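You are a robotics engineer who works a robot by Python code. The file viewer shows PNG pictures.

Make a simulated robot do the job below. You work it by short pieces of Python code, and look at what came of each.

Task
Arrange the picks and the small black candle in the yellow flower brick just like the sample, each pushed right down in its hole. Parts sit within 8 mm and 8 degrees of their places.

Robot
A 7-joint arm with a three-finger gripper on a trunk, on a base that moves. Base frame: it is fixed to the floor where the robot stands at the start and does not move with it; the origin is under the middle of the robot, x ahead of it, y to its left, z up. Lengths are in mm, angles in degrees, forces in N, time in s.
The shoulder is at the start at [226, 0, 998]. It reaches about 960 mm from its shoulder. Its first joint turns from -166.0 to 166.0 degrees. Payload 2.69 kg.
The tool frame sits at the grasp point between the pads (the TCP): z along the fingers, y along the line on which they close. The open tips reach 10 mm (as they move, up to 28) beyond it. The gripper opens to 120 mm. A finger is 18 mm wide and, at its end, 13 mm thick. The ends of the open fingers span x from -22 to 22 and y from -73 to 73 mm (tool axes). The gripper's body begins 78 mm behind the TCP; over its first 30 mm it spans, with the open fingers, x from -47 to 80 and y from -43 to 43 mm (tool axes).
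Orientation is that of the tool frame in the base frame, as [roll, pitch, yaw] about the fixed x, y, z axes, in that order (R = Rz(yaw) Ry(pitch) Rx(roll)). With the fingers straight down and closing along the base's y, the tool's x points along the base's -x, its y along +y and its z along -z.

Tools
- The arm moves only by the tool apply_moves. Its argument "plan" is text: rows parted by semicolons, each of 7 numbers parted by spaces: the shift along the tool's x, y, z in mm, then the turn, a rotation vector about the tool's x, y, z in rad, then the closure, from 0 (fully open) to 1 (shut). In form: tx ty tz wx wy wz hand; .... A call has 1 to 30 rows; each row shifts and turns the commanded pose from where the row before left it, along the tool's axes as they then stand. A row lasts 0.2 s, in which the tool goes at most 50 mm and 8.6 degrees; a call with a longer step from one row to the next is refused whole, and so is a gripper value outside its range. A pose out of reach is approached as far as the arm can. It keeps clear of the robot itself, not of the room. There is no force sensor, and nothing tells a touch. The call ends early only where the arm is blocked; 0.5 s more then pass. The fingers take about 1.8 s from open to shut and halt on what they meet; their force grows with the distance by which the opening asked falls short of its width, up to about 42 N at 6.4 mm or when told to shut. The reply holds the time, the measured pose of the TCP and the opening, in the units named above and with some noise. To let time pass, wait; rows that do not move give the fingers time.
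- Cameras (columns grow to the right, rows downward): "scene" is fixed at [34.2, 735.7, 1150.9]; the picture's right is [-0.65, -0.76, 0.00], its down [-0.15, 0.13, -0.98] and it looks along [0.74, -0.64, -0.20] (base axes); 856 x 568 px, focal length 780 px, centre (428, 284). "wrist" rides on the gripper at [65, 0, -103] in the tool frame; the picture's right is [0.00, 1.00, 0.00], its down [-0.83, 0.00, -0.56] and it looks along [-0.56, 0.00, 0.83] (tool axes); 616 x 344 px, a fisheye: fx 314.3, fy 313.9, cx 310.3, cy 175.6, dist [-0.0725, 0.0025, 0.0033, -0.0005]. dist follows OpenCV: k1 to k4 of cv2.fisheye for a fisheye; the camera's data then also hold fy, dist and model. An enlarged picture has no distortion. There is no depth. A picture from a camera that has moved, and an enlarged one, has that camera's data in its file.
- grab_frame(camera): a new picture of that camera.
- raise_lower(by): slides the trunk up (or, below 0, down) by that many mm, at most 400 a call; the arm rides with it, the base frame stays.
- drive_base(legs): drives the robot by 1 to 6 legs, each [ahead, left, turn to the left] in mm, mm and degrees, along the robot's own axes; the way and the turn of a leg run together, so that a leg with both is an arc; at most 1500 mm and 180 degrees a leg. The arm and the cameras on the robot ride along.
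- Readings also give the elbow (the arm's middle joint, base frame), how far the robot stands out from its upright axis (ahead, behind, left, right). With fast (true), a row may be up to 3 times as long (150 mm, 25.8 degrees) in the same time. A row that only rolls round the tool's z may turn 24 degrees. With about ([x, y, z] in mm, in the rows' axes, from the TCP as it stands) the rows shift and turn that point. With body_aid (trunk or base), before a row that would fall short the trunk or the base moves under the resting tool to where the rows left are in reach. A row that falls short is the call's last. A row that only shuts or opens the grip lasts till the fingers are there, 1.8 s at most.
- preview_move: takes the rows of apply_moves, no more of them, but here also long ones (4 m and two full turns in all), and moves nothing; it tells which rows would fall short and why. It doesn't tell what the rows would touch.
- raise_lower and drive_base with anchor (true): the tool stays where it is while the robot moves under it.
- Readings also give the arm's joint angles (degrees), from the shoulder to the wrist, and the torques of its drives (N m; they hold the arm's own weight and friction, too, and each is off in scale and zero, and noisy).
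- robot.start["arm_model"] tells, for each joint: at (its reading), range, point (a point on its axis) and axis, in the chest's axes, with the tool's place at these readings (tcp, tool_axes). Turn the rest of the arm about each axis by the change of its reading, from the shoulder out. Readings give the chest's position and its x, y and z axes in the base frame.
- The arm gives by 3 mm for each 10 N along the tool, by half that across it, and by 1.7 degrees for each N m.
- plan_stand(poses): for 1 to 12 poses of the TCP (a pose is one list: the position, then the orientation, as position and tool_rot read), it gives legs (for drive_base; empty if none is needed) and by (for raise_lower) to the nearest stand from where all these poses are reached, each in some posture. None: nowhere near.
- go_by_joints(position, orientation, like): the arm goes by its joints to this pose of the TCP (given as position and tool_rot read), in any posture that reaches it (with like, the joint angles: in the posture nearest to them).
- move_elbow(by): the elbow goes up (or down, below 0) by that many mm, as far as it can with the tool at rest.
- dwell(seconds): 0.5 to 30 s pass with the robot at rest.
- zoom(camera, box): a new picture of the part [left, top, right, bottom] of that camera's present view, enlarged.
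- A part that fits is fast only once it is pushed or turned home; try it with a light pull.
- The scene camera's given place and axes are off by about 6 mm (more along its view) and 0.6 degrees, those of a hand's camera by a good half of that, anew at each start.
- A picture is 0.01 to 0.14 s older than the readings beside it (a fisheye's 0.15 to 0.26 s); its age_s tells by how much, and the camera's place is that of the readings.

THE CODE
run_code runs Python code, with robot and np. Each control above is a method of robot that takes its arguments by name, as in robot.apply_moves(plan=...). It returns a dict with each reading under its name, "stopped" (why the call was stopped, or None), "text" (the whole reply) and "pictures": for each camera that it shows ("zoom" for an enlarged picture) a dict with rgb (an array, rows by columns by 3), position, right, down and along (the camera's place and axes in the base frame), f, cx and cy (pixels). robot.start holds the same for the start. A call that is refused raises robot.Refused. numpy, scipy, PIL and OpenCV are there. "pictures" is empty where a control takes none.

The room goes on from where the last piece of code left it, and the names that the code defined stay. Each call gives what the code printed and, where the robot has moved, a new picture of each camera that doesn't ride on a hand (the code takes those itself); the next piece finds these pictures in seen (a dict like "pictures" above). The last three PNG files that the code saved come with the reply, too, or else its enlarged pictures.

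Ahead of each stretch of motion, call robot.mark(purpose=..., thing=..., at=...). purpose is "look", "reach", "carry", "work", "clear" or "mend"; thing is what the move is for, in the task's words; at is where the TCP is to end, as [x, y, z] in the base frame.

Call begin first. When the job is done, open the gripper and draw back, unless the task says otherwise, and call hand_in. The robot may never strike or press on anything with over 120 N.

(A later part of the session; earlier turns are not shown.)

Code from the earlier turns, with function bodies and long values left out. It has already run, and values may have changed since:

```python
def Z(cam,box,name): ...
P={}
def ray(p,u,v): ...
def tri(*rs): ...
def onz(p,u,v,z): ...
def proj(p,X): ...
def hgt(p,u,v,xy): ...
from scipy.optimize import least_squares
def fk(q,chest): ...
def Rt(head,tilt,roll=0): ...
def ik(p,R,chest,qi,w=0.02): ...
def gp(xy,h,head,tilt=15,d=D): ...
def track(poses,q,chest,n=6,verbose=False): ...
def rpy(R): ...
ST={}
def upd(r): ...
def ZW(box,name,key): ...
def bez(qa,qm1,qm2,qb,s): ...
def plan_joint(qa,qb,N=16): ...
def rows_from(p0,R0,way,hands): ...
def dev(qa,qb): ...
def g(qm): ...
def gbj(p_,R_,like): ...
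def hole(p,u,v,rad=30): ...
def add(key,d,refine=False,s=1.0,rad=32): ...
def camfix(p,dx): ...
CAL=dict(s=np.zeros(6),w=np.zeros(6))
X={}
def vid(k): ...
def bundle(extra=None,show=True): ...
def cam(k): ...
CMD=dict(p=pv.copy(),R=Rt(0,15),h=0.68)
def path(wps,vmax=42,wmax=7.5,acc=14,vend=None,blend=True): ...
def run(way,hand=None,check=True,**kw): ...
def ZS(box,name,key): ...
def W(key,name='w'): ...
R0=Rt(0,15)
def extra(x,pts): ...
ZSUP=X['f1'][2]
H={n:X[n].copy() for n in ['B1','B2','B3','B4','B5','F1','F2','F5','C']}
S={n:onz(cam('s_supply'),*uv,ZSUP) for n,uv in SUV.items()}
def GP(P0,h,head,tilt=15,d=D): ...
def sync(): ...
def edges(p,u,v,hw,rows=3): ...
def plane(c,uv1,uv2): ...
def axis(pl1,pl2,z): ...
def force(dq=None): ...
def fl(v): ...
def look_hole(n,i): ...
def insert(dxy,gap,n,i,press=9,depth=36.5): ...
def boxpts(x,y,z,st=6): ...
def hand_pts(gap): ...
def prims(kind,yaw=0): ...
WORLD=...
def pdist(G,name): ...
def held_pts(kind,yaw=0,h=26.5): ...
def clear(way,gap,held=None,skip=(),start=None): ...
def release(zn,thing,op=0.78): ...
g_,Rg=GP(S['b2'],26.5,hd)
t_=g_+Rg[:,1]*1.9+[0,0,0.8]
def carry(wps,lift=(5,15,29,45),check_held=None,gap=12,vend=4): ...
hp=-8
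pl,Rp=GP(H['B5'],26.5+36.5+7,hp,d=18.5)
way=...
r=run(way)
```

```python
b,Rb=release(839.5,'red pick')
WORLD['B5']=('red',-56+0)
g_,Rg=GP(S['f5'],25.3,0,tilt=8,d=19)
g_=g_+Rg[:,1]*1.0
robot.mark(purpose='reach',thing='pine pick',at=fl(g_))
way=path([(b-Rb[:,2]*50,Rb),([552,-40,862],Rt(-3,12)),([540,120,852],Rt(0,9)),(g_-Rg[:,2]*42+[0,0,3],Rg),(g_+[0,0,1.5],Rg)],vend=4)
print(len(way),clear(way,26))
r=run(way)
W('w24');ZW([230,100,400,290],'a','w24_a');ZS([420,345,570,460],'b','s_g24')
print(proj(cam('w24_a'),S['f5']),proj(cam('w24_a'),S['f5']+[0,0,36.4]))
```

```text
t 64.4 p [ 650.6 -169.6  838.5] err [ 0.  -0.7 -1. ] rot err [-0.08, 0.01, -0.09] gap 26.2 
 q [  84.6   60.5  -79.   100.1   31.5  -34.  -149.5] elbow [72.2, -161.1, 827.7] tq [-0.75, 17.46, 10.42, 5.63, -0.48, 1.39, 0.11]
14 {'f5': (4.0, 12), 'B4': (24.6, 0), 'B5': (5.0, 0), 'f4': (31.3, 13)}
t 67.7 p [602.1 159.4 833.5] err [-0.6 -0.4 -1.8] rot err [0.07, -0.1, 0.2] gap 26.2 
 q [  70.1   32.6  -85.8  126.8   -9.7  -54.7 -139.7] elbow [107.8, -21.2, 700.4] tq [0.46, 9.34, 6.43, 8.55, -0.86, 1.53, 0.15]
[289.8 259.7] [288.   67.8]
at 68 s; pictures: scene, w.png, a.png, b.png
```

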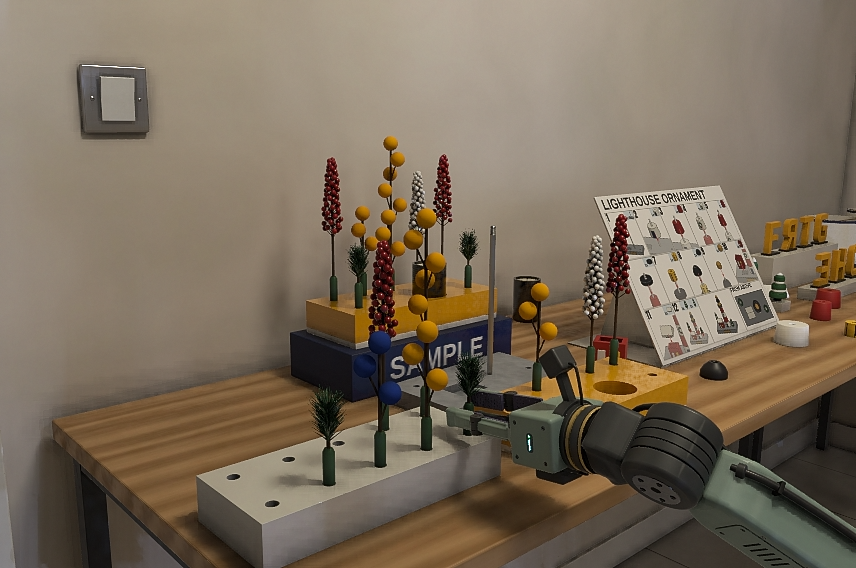

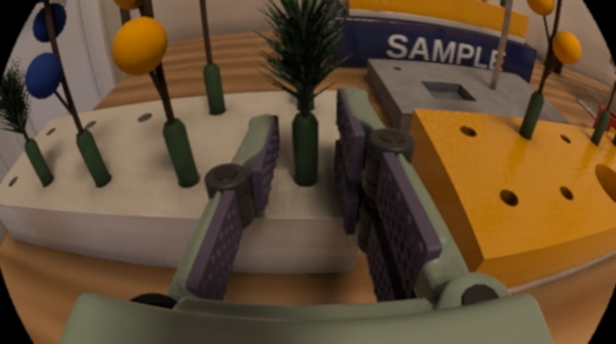

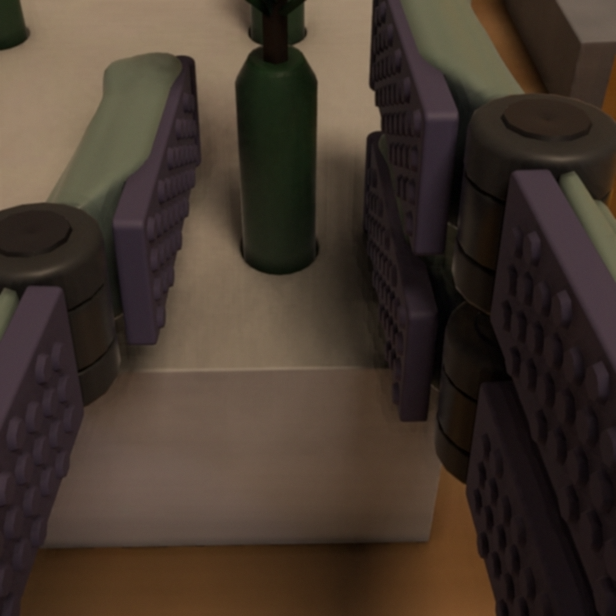

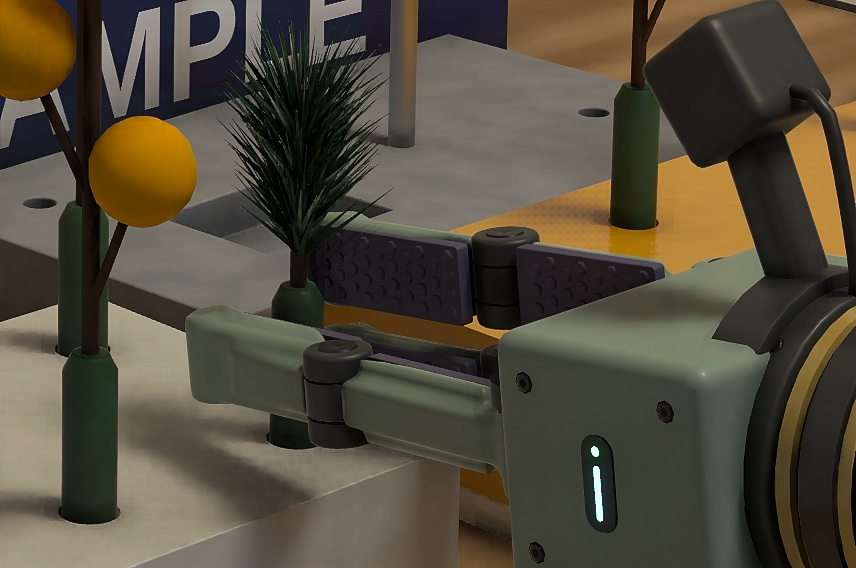

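```python
def pose_from_wrist(key,obs):
    """offset of the true hand from the reading, from known points seen by the wrist camera"""
    c=cam(key)
    def f(d):
        q=dict(c);q['position']=c['position']+d
        return np.r_[np.concatenate([proj(q,Xw)-np.array(uv) for Xw,uv in obs]),d*0.3]
    s=least_squares(f,np.zeros(3));return s.x,s.fun[:-3]
f5s=onz(cam('s_g24'),292,437,ZSUP);print('f5 scene',f5s,S['f5'])
print(pose_from_wrist('w24_a',[(S['f5'],(279,246)),(S['f5']+[0,0,36.4],(276,56)),(X['sc3'],(443,366)),(np.r_[X['sc3'][:2],758.5],(430,541)),(S['b5'],(277,33))]))
cs=cam('s_g24');kU=ST['p']+ST['R']@np.array([22.9,26.6,-20.8]);print(proj(cs,kU),(503,232), hgt(cs,503,232,kU),kU)
```

```text
f5 scene [622.5 161.9 805.8] [621.5 160.8 805.9]
(array([-2.7, -1.8, -0.3]), array([ 0.2,  1.3, -0.5, -0.2,  6.9, -0.1, -8. , -1. , -0.1,  0. ]))
[511.8 226.6] (503, 232) (np.float64(857.7), 1.9, 0.219) [584.7 132.7 859. ]
at 68 s; pictures: none, as the robot has not moved
```

```python
t_=g_+[1.5,0.3,0.4]
r=run([(t_,Rg),(t_,Rg)],[CMD['h'],1.0])
ZW([230,60,400,250],'a','w25_a');ZS([420,345,570,460],'b','s_g25')
```

```text
t 68.8 p [603.6 159.7 834.2] err [-0.6 -0.4 -0. ] rot err [0.1, -0.2, 0.19] gap 11.7 
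 q [  70.    32.6  -85.7  126.5   -9.8  -54.3 -139.6] elbow [108.5, -21.5, 697.9] tq [0.66, 8.06, 5.61, 7.15, -0.78, 0.71, 0.01]
at 69 s; pictures: scene, a.png, b.png
```

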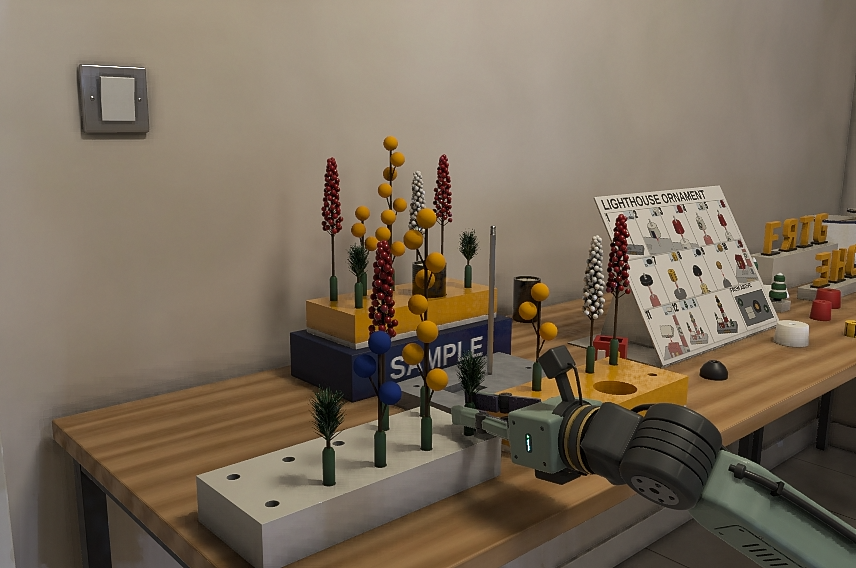

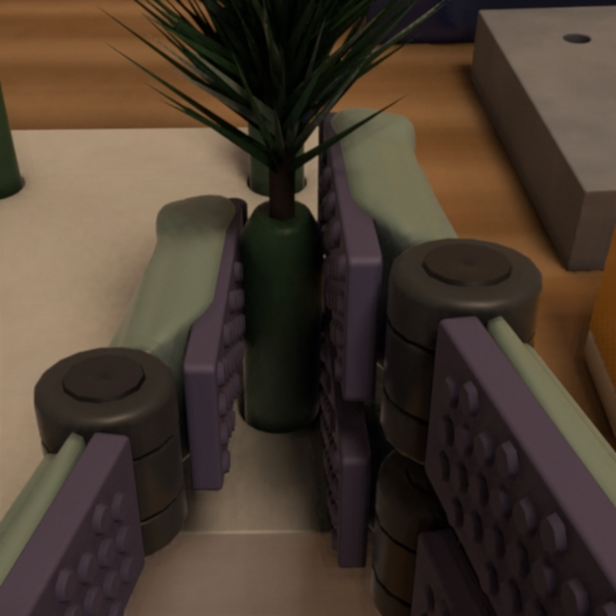

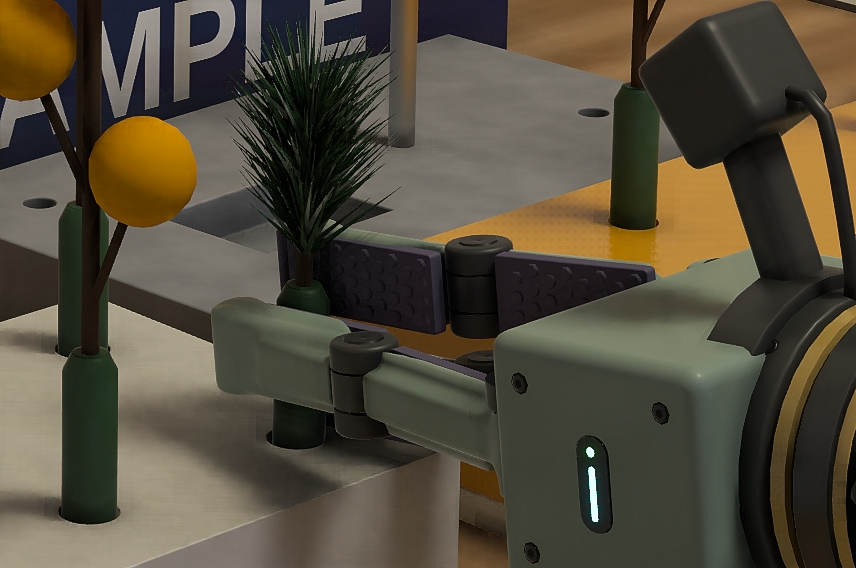

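```python
del WORLD['f5']
hp=-8
pl,Rp=GP(H['F5'],25.3+36.5+7,hp,tilt=8,d=18.3)
robot.mark(purpose='carry',thing='pine pick',at=fl(GP(H['F5'],25.3,hp,tilt=8)[0]))
way=carry([([590,135,890],Rg),([570,0,892],Rt(-4,8)),(pl+[-6,28,6],Rp),(pl,Rp)],check_held=held_pts('pine'))
r=run(way)
if r: look_hole('F5',26);ZW([230,100,400,290],'c','w26_a')
```

```text
15 {'f4': (23.6, 3), 'B5': (30.1, 14)}
t 72.4 p [ 589.9 -169.   876.2] err [ 2.3  0.1 -3.5] rot err [-0.08, -0.09, -0.2] gap 11.7 
 q [  95.8   58.2  -81.7  112.    27.2  -31.3 -146.6] elbow [11.0, -162.2, 814.8] tq [-0.67, 14.46, 10.32, 6.46, -0.48, 1.52, 0.08]
hole px scene [432.  439.1]
at 72 s; pictures: scene, b.png, a.png, c.png
```

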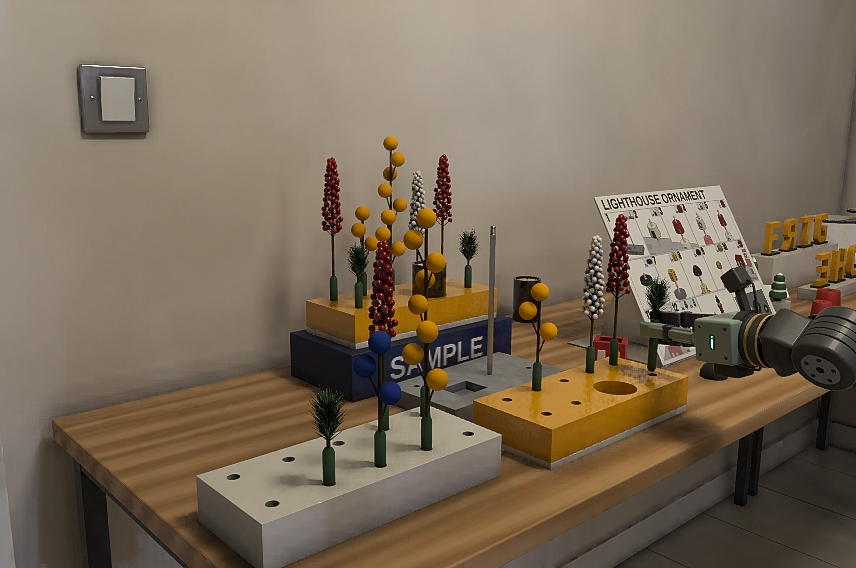

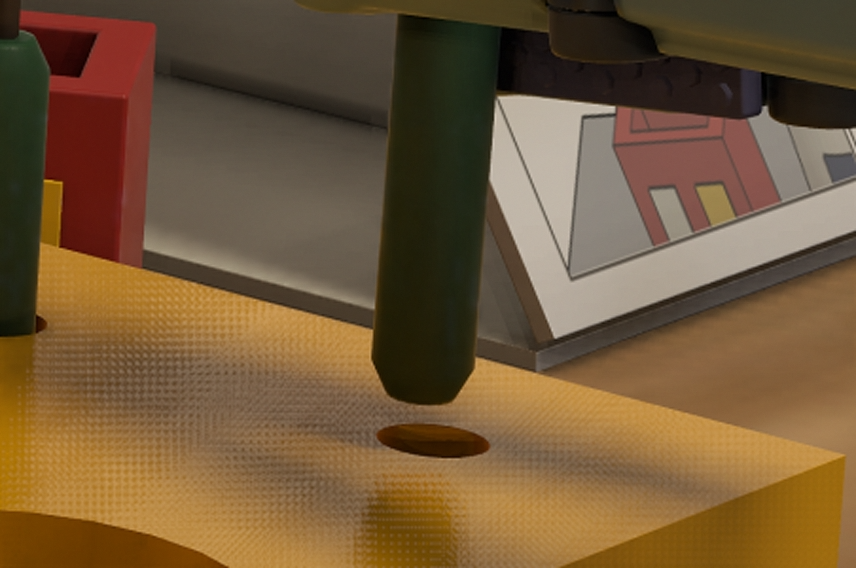

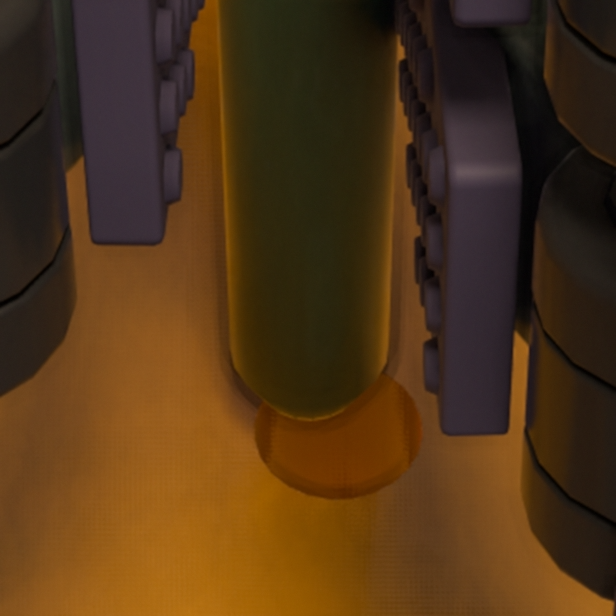

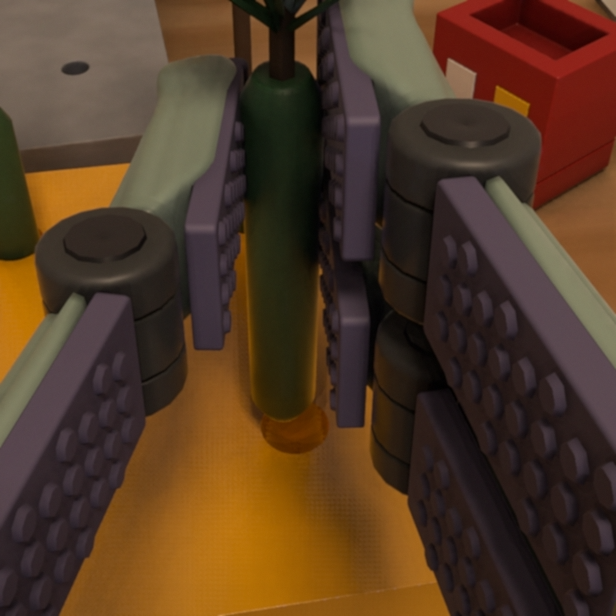

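```python
robot.mark(purpose='work',thing='pine pick',at=fl(GP(H['F5'],25.3,hp,tilt=8)[0]))
insert((0.4,-2.0),7.3,'F5',27,press=8)
```

```text
t 74.6 p [ 588.5 -169.9  836. ] err [0.5 1.2 8.1] rot err [-0.4, -1.46, 0.01] gap 11.7 
 q [  97.7   53.7  -85.5  109.6   22.9  -25.7 -147.9] elbow [1.6, -144.2, 786.9] tq [-0.21, 10.21, 1.48, 0.76, 0.53, -2.07, 0.13]
dF [ -2.5   0.6 -17.6] expected bottom 835.9067458409147
expected sleeve top px [407.5 260.1] hole [395.  444.8]
at 75 s; pictures: scene, b.png, a.png
```

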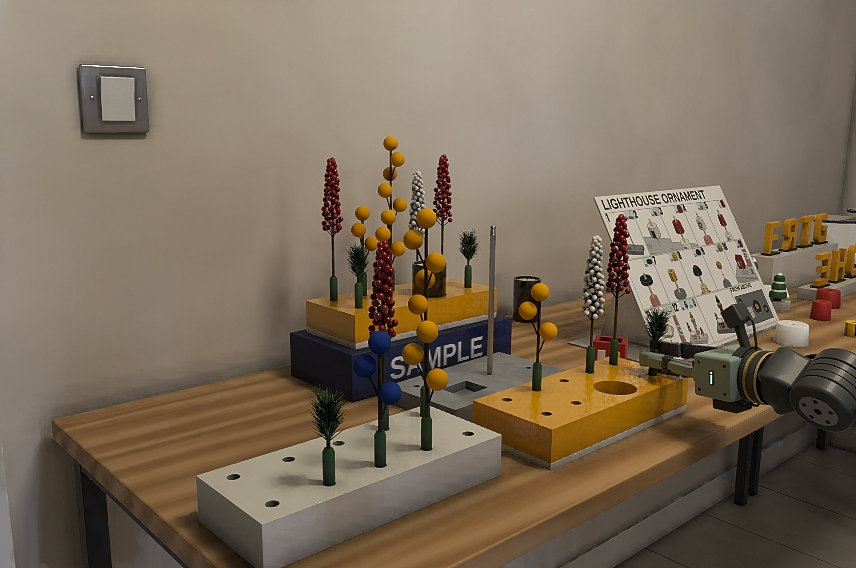

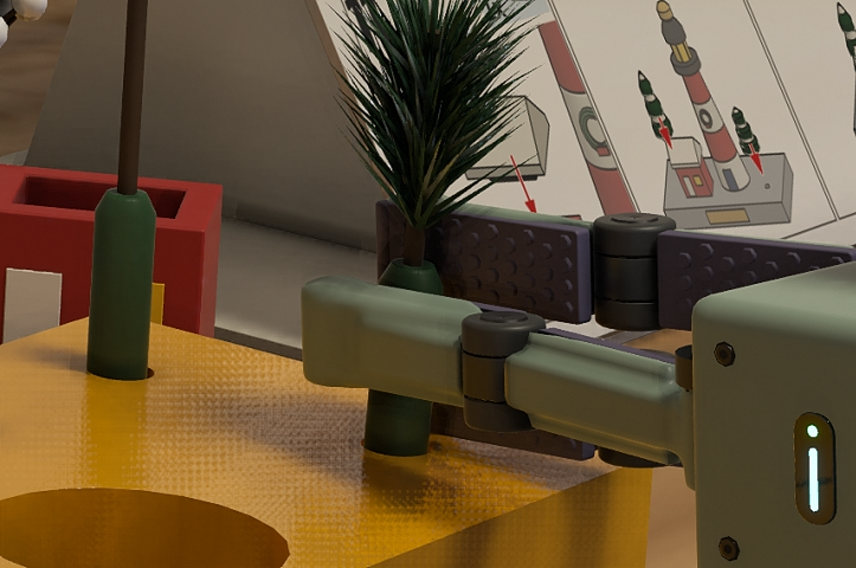

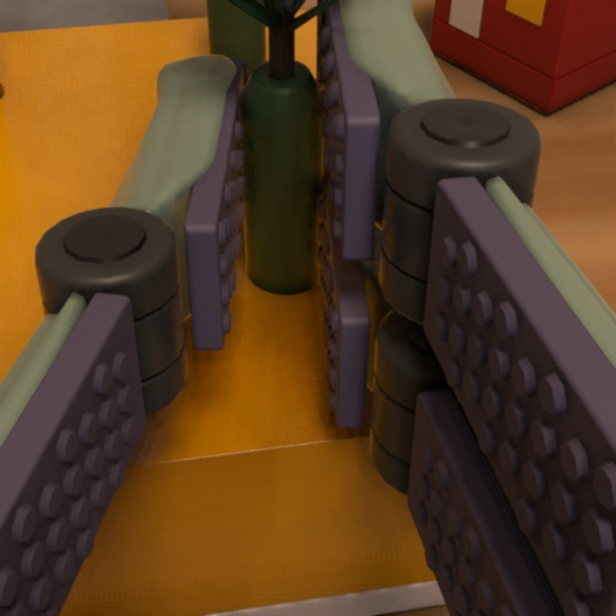

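```python
b,Rb=release(836.3,'pine pick')
WORLD['F5']=('pine',0)
g_,Rg=GP(S['b5'],26.5,10,d=17.3)
robot.mark(purpose='reach',thing='tall yellow pick',at=fl(g_))
way=path([(b+[-42,6,4],Rb),([545,-20,860],Rt(0,13)),([570,120,866],Rt(7,15)),(g_-Rg[:,2]*55+[0,0,3],Rg),(g_+[0,0,2],Rg)],vend=4)
print(len(way),clear(way,26))
r=run(way)
def look_grasp(n,i):
    u,v=proj(camfix(P['s_full'],CAL['s']),S[n])
    ZW([230,100,400,290],'a','w%d_a'%i);ZS([int(u)-50,int(v)-80,int(u)+100,int(v)+30],'b','s_g%d'%i)
    print('pred hole',proj(cam('w%d_a'%i),S[n]),'top',proj(cam('w%d_a'%i),S[n]+[0,0,36.4]),'kU',proj(cam('s_g%d'%i),ST['p']+ST['R']@np.array([22.9,ST['gap']/2+13.4,-20.8])))
if r: look_grasp('b5',28)
```

```text
t 75.7 p [ 588.8 -170.3  835.8] err [ 0.8  0.8 -0.5] rot err [-0.08, 0.01, -0.09] gap 25.9 
 q [  97.5   54.7  -85.1  109.9   24.8  -27.3 -148.4] elbow [2.9, -146.4, 790.1] tq [-0.68, 14.07, 9.3, 6.45, -0.44, 1.21, 0.11]
15 {'b5': (5.9, 13), 'F5': (3.8, 0), 'f4': (20.3, 14), 'b4': (29.0, 13)}
t 79.0 p [678.5 160.1 840.3] err [1.3 1.1 1.5] rot err [-0.06, 0.19, -0.1] gap 26.6 
 q [  60.8   53.5  -79.7  112.8   14.1  -48.4 -138. ] elbow [180.9, -88.7, 786.7] tq [-0.39, 15.17, 9.53, 6.46, -0.77, 1.45, 0.05]
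pred hole [285.1 265.4] top [282.9  98.5] kU [476.7 153.5]
at 79 s; pictures: scene, a.png, b.png
```

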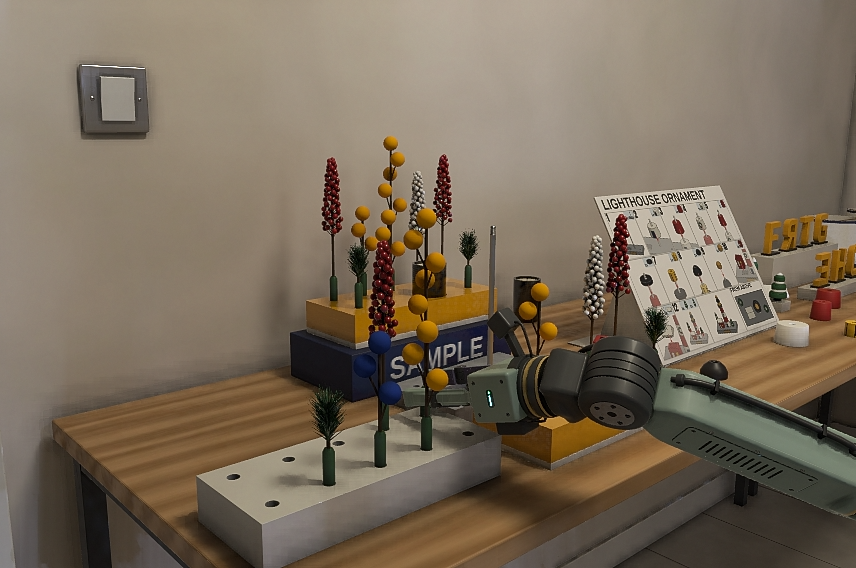

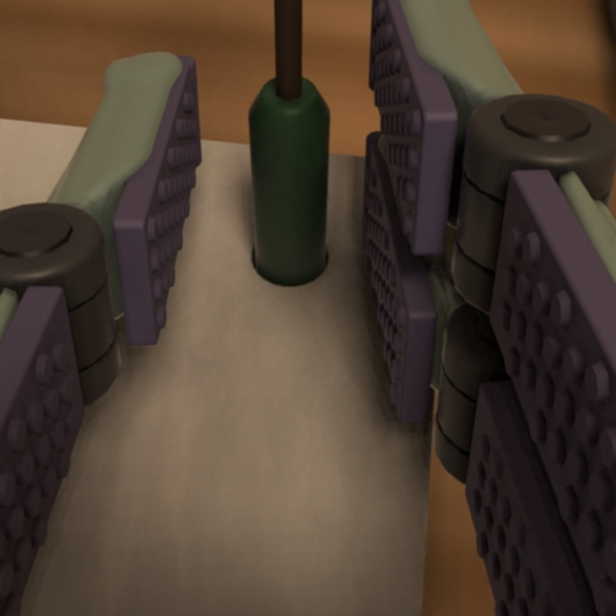

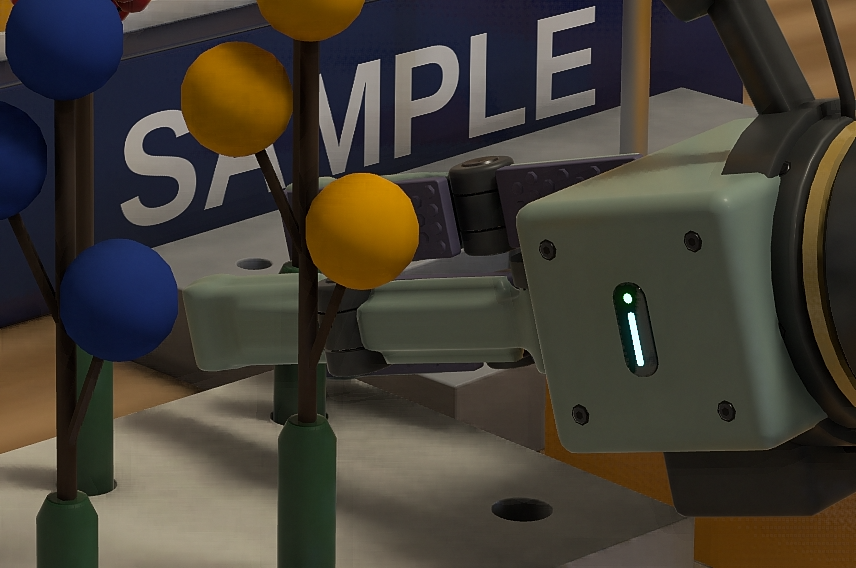

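```python
t_=g_+Rg[:,1]*0.7+[0.3,0,0.5]
r=run([(t_,Rg),(t_,Rg)],[CMD['h'],1.0])
ZW([230,100,400,290],'c','w29_a')
if r and 10.5<ST['gap']<13:
    del WORLD['b5']
    pl,Rp=GP(H['B3'],26.5+36.5+8,0,d=17.8)
    robot.mark(purpose='carry',thing='tall yellow pick',at=fl(GP(H['B3'],26.5,0)[0]))
    way=carry([([640,135,892],Rg),([585,50,894],Rt(5,15)),([585,-40,893],Rt(1,15)),(pl+[-26,0,4],Rp),(pl,Rp)],check_held=held_pts('ty',-10))
    r=run(way)
    if r: look_hole('B3',30)
```

```text
t 80.1 p [678.6 159.4 835.4] err [ 1.   1.1 -1.9] rot err [-0.03, 0.2, -0.0] gap 11.6 
 q [  60.9   53.2  -79.9  112.5   13.8  -48.  -138. ] elbow [180.4, -87.5, 785.5] tq [-0.34, 14.69, 9.21, 6.59, -0.94, 1.32, 0.1]
15 {'b4': (17.6, 1), 'f4': (21.0, 0), 'B2': (17.5, 14), 'B4': (18.8, 14)}
t 83.4 p [648.5 -58.1 883.4] err [-0.9  0.4 -0.6] rot err [0.05, 0.1, 0.09] gap 11.6 
 q [  80.8   61.2  -77.2  110.9   32.9  -41.9 -148. ] elbow [92.6, -156.6, 828.0] tq [-0.62, 15.53, 10.67, 6.07, -0.73, 1.56, 0.12]
hole px scene [428.6 438.8]
at 83 s; pictures: scene, c.png, b.png, a.png
```

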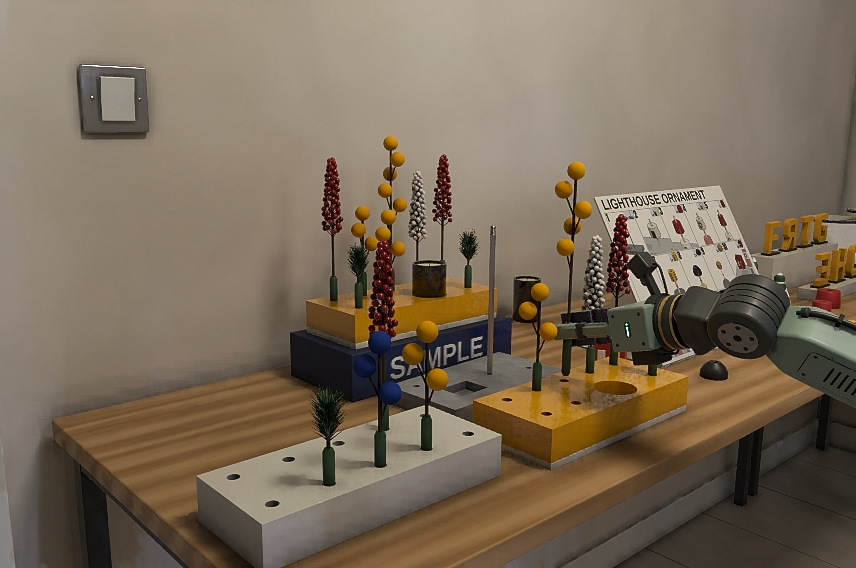

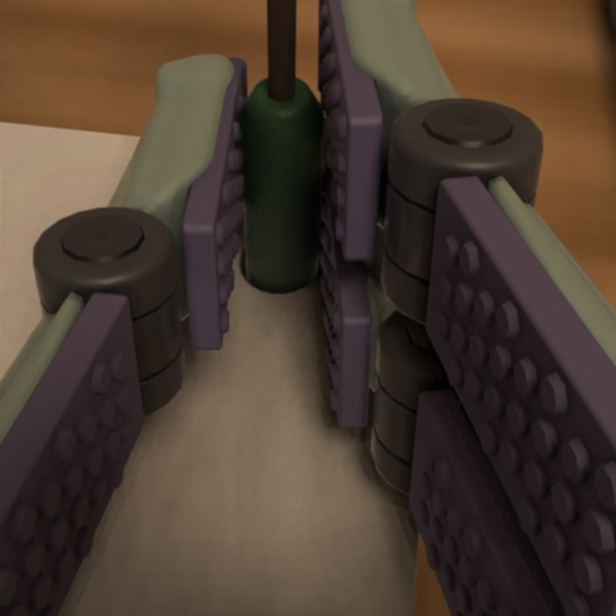

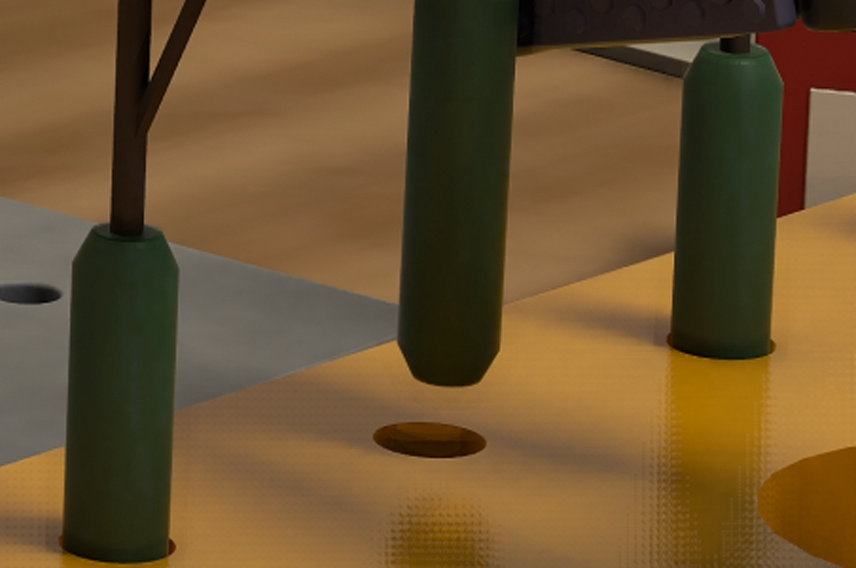

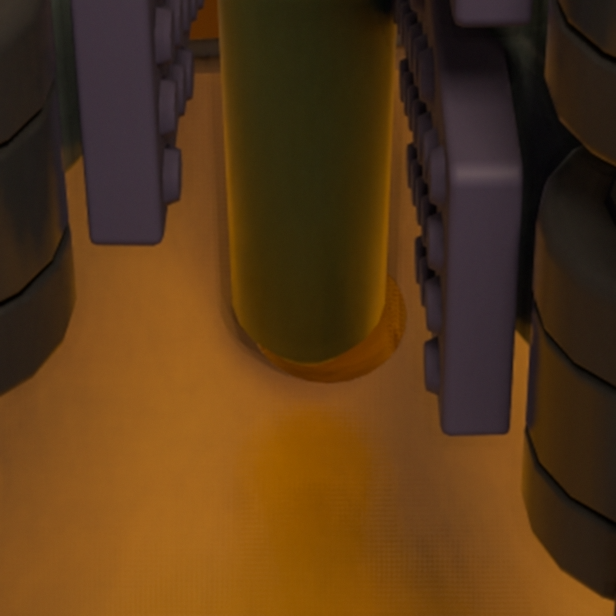

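```python
robot.mark(purpose='work',thing='tall yellow pick',at=fl(GP(H['B3'],26.5,0)[0]))
insert((3.0,-1.3),7.8,'B3',31,press=8.5)
```

```text
t 85.5 p [652.  -60.2 839.2] err [-0.4 -0.4  8. ] rot err [-0.02, -0.8, 0.2] gap 11.6 
 q [  82.    56.8  -80.9  108.5   28.5  -36.9 -149. ] elbow [85.2, -146.6, 805.1] tq [-0.98, 10.45, 1.97, 0.73, 0.43, -1.55, -0.01]
dF [  1.5   0.1 -17. ] expected bottom 839.6816694130199
expected sleeve top px [401.2 255.3] hole [392.9 444.6]
at 85 s; pictures: scene, b.png, a.png
```

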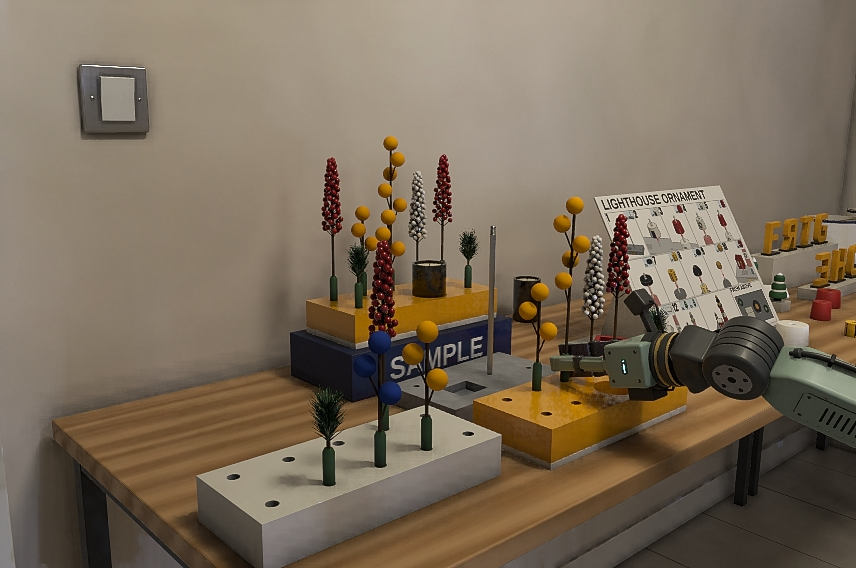

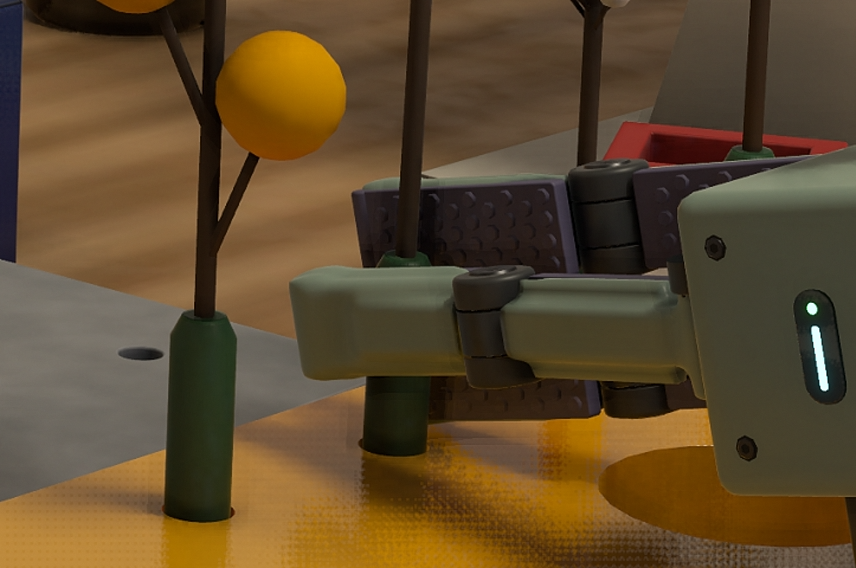

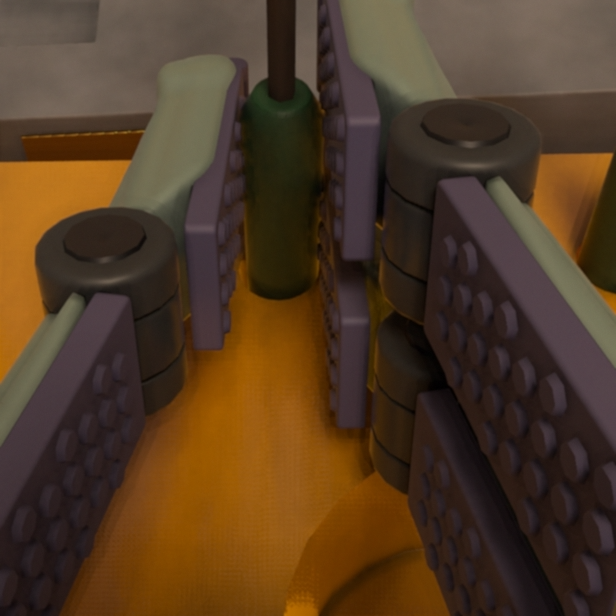

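```python
b,Rb=release(839.3,'tall yellow pick')
WORLD['B3']=('ty',-10)
g_,Rg=GP(S['f4'],26.5,0,d=17.0)
robot.mark(purpose='reach',thing='short yellow pick',at=fl(g_))
way=path([(b-Rb[:,2]*48,Rb),([556,50,864],R0),([542,190,860],R0),(g_-Rg[:,2]*42+[0,0,2],Rg),(g_+[0,0,2],Rg)],vend=4)
print(len(way),clear(way,26))
r=run(way)
if r: look_grasp('f4',32);ZS([290,125,520,320],'c','s_samp3')
```

```text
t 86.5 p [654.  -61.2 839.2] err [ 1.6 -1.4 -0.1] rot err [-0.02, -0.3, 0.3] gap 26.1 
 q [  81.5   56.3  -80.2  108.1   29.2  -37.3 -150.2] elbow [85.7, -144.9, 802.7] tq [0.22, 14.28, 9.45, 4.66, -0.59, 0.84, 0.15]
13 {'f3': (30.3, 12), 'f4': (7.0, 11), 'B2': (25.4, 0), 'B4': (18.8, 0), 'B3': (5.7, 0)}
t 89.6 p [603.8 225.  838.9] err [-0.3  1.9  0.1] rot err [0.03, -0.1, -0.0] gap 26.5 
 q [  54.5   41.8  -81.9  126.2   -8.   -71.1 -130.9] elbow [177.7, -28.0, 734.2] tq [-0.04, 11.96, 7.21, 7.9, -1.17, 1.23, 0.11]
pred hole [300.  266.7] top [300.7  99.1] kU [500.8 147.2]
at 90 s; pictures: scene, a.png, b.png, c.png
```

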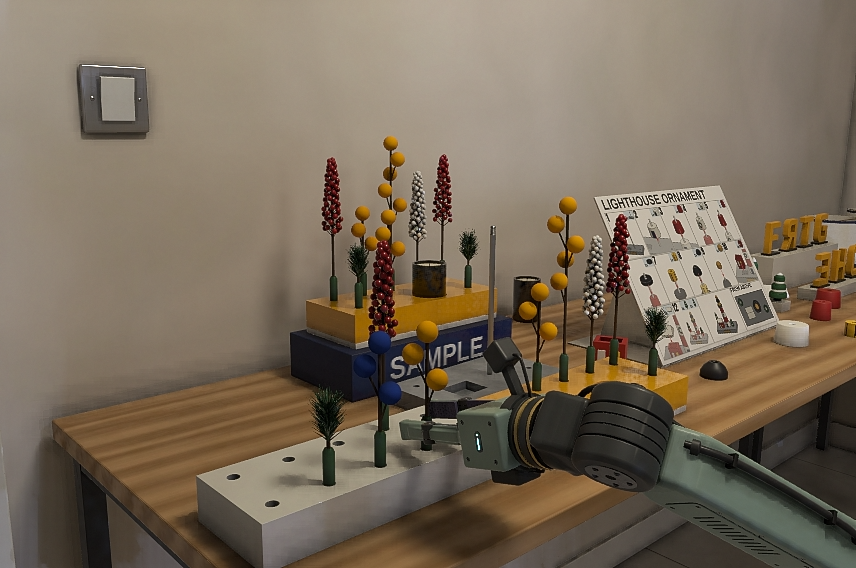

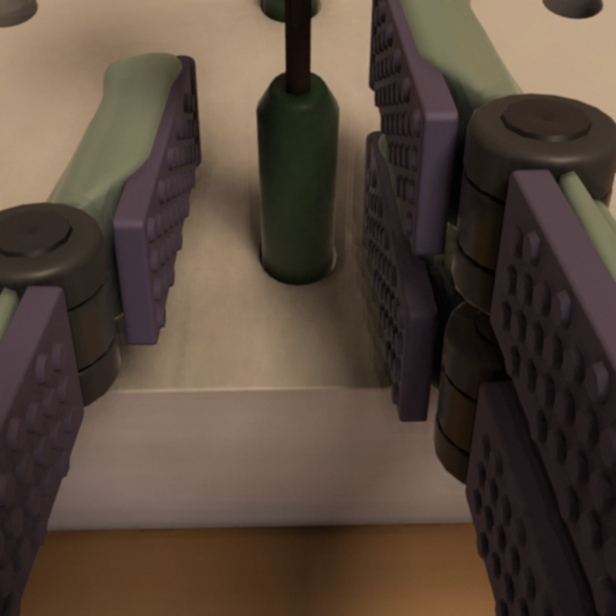

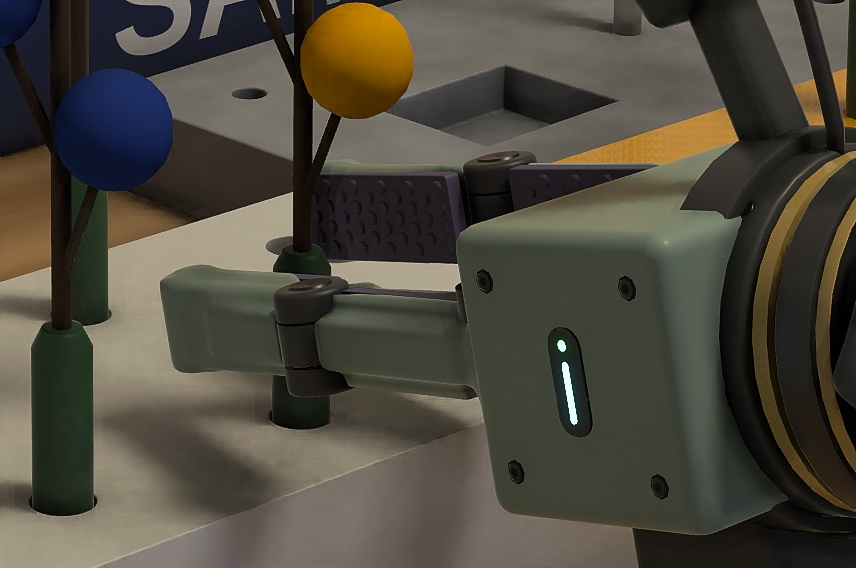

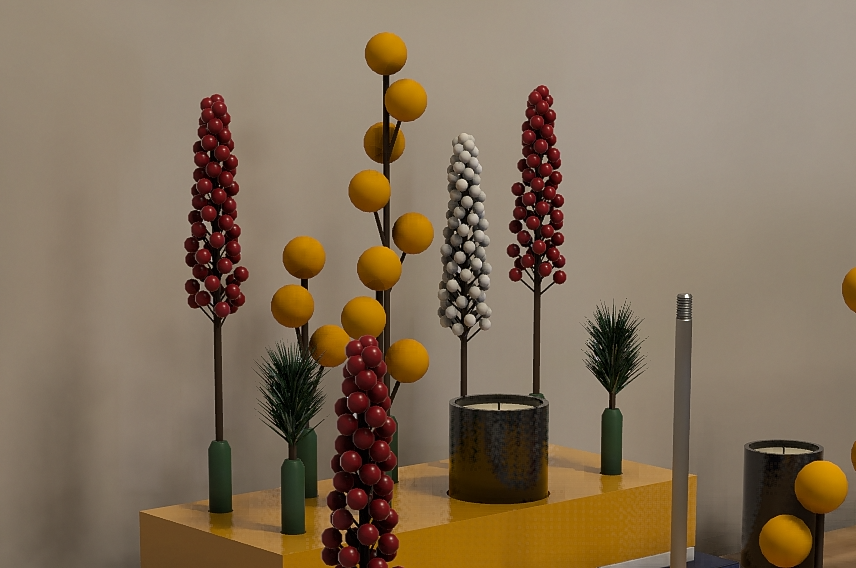

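```python
t_=g_+Rg[:,1]*1.2+[0.3,0,0.7]
r=run([(t_,Rg),(t_,Rg)],[CMD['h'],1.0])
ZW([230,100,400,290],'c','w33_a')
if r and 10.5<ST['gap']<13:
    del WORLD['f4']
    pl,Rp=GP(H['F2'],26.5+36.5+8,0,d=17.3);pl=pl+[0,-1,0]
    robot.mark(purpose='carry',thing='short yellow pick',at=fl(GP(H['F2'],26.5,0)[0]))
    way=carry([([596,195,891],Rg),([580,90,894],R0),(pl+[-4,25,5],Rp),(pl,Rp)],check_held=held_pts('sy',0))
    r=run(way)
    if r: look_hole('F2',34)
```

```text
t 90.7 p [604.6 222.4 837. ] err [ 0.2  0.5 -0.5] rot err [0.03, -0.1, -0.0] gap 11.5 
 q [  55.    41.8  -82.1  126.    -7.9  -70.7 -131. ] elbow [177.5, -27.8, 731.9] tq [-0.15, 11.56, 7.47, 7.12, -1.21, 1.17, 0.06]
13 {'b4': (31.1, 3), 'f3': (23.3, 3), 'B2': (22.2, 12)}
t 94.0 p [587.9  -3.  884.9] err [1.9 1.1 1.1] rot err [0.03, -0.1, -0.0] gap 11.5 
 q [  84.6   49.2  -76.4  126.3   26.3  -54.1 -150.6] elbow [64.9, -124.5, 767.6] tq [-0.39, 12.33, 8.33, 6.56, -0.79, 1.53, 0.05]
hole px scene [439.  440.6]
at 94 s; pictures: scene, c.png, b.png, a.png
```

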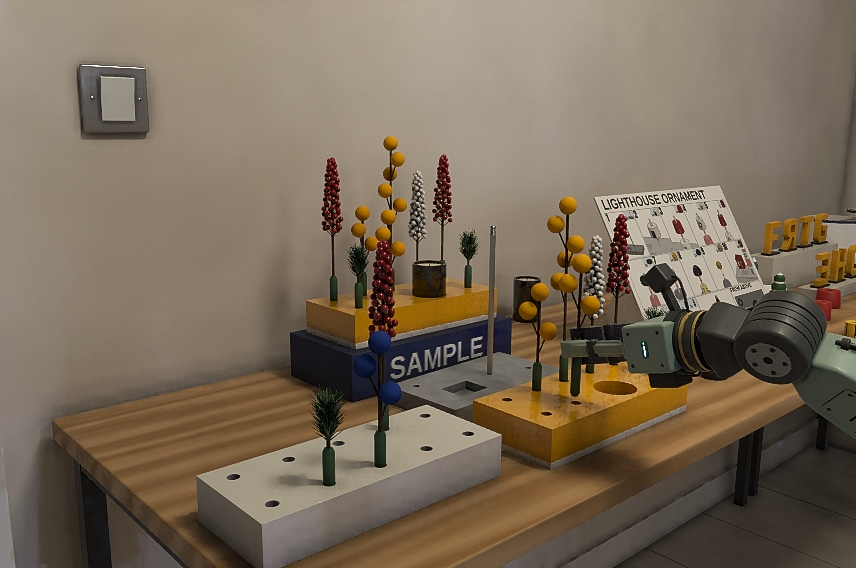

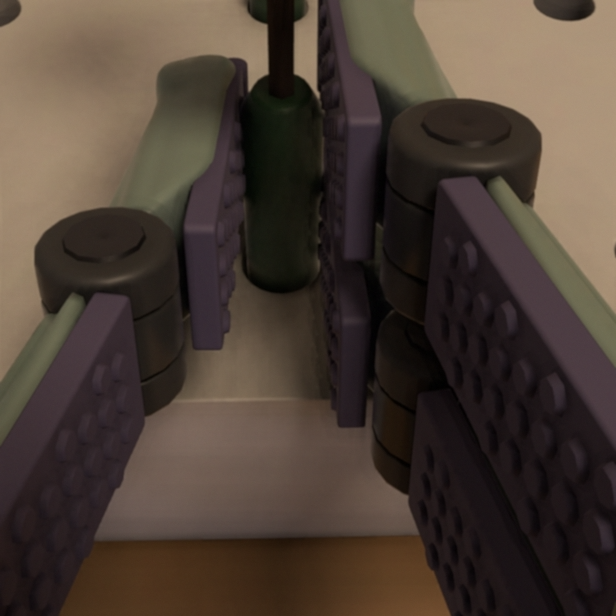

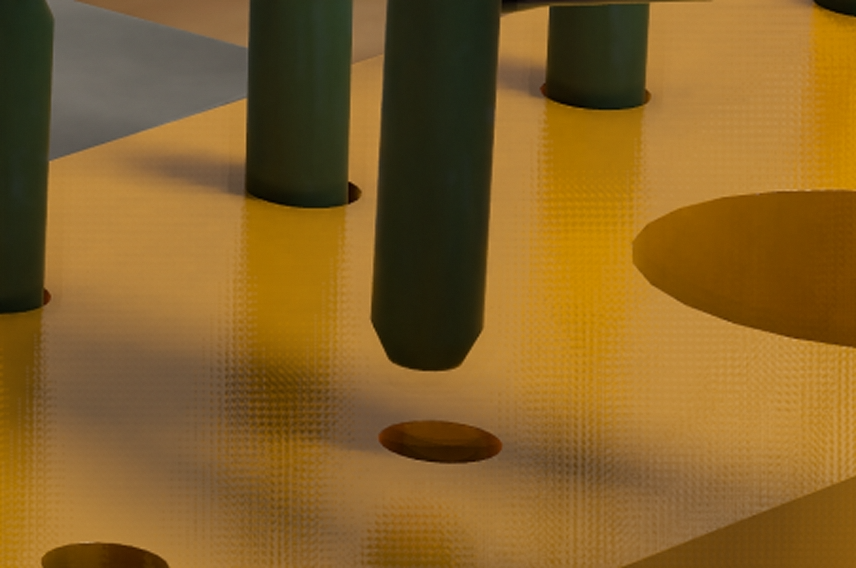

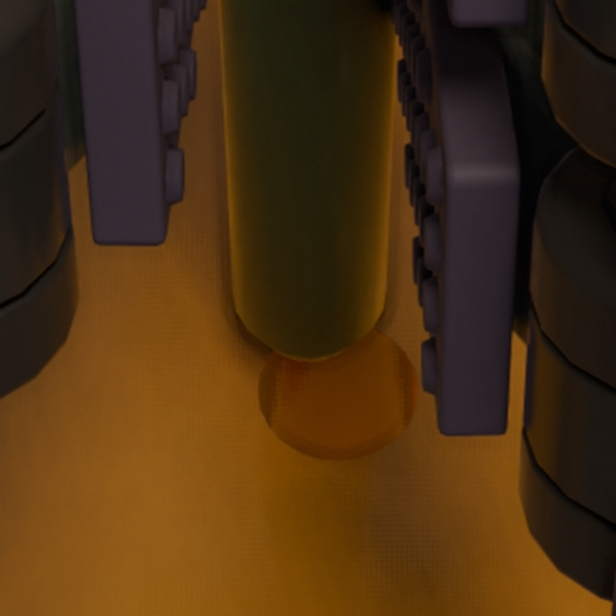

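```python
robot.mark(purpose='work',thing='short yellow pick',at=fl(GP(H['F2'],26.5,0)[0]))
insert((0.2,-1.8),7.8,'F2',35,press=8.5)
```

```text
t 96.0 p [587.1  -5.5 838. ] err [0.9 0.4 7. ] rot err [0.0, -1.3, 0.1] gap 11.5 
 q [  90.1   46.6  -84.8  124.6   21.4  -46.2 -150.3] elbow [44.9, -112.8, 755.3] tq [0.6, 8.54, 2.03, 0.22, 0.39, -2.16, -0.04]
dF [ -2.1  -1.1 -17.1] expected bottom 839.536750588528
expected sleeve top px [409.1 241.1] hole [399.4 445.8]
at 96 s; pictures: scene, b.png, a.png
```

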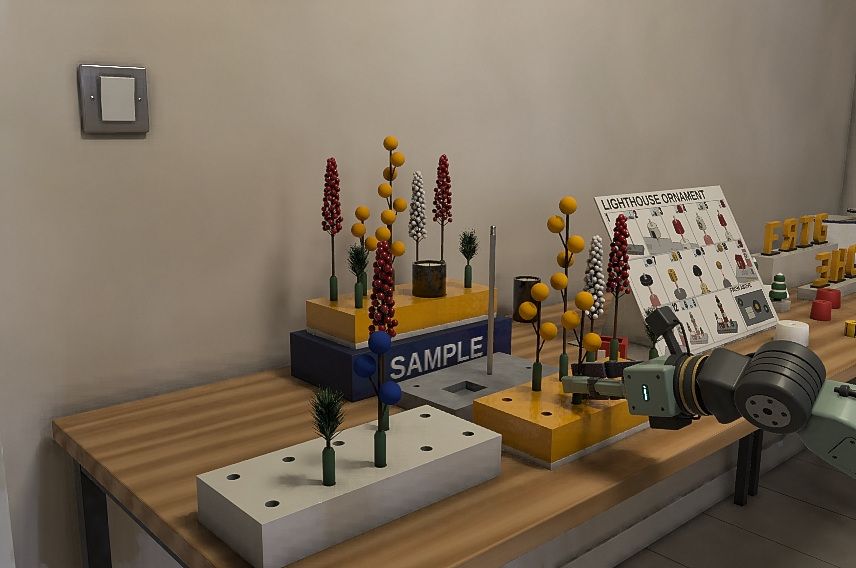

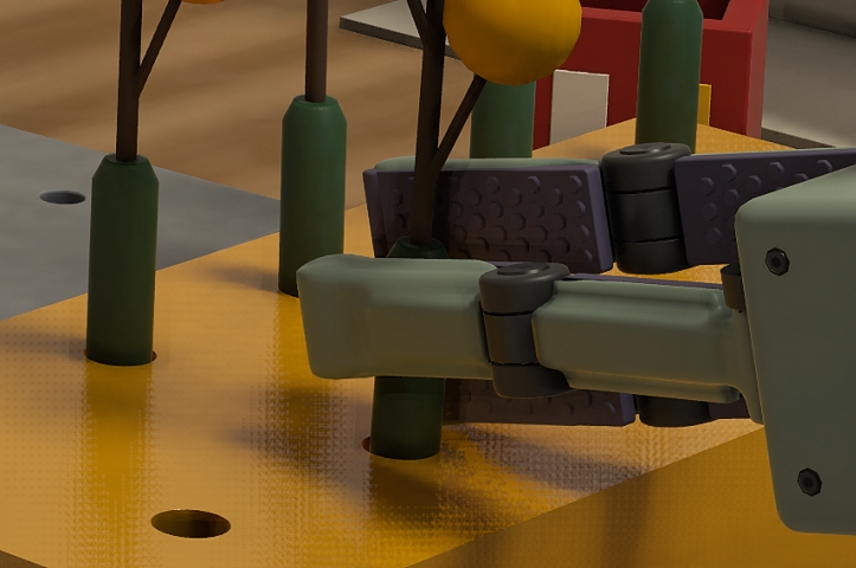

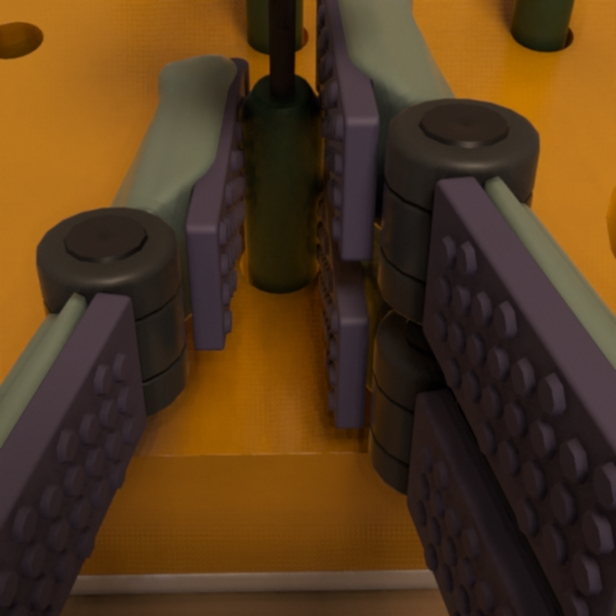

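```python
b,Rb=release(839.3,'short yellow pick')
WORLD['F2']=('sy',0)
g_,Rg=GP(S['b4'],26.5,8,d=17.0)
robot.mark(purpose='reach',thing='red pick',at=fl(g_))
way=path([(b+[-40,0,9],Rb),([538,80,860],Rt(2,15)),([570,190,864],Rt(6,15)),(g_-Rg[:,2]*55+[0,0,3],Rg),(g_+[0,0,2],Rg)],vend=4)
print(len(way),clear(way,26))
r=run(way)
if r: look_grasp('b4',36)
```

```text
t 97.1 p [586.2  -5.6 839.1] err [-0.   0.3 -0.2] rot err [-0.1, -0.1, 0.21] gap 25.9 
 q [  89.4   47.6  -84.3  124.7   22.3  -47.7 -149.9] elbow [45.4, -117.1, 755.8] tq [-1.22, 11.88, 8.35, 7.39, -0.66, 1.49, 0.07]
12 {'b4': (5.9, 10), 'f3': (17.0, 11), 'F2': (4.2, 0)}
t 99.9 p [677.9 224.3 840. ] err [1.5 2.4 1.2] rot err [0.18, 0.02, 0.08] gap 25.9 
 q [  50.    47.4  -74.7  112.8    4.6  -56.3 -136.5] elbow [204.8, -36.0, 758.2] tq [-0.18, 14.63, 8.16, 7.08, -0.9, 1.36, 0.0]
pred hole [294.1 282.9] top [292.8 116.4] kU [473.5 148.2]
at 100 s; pictures: scene, a.png, b.png
```

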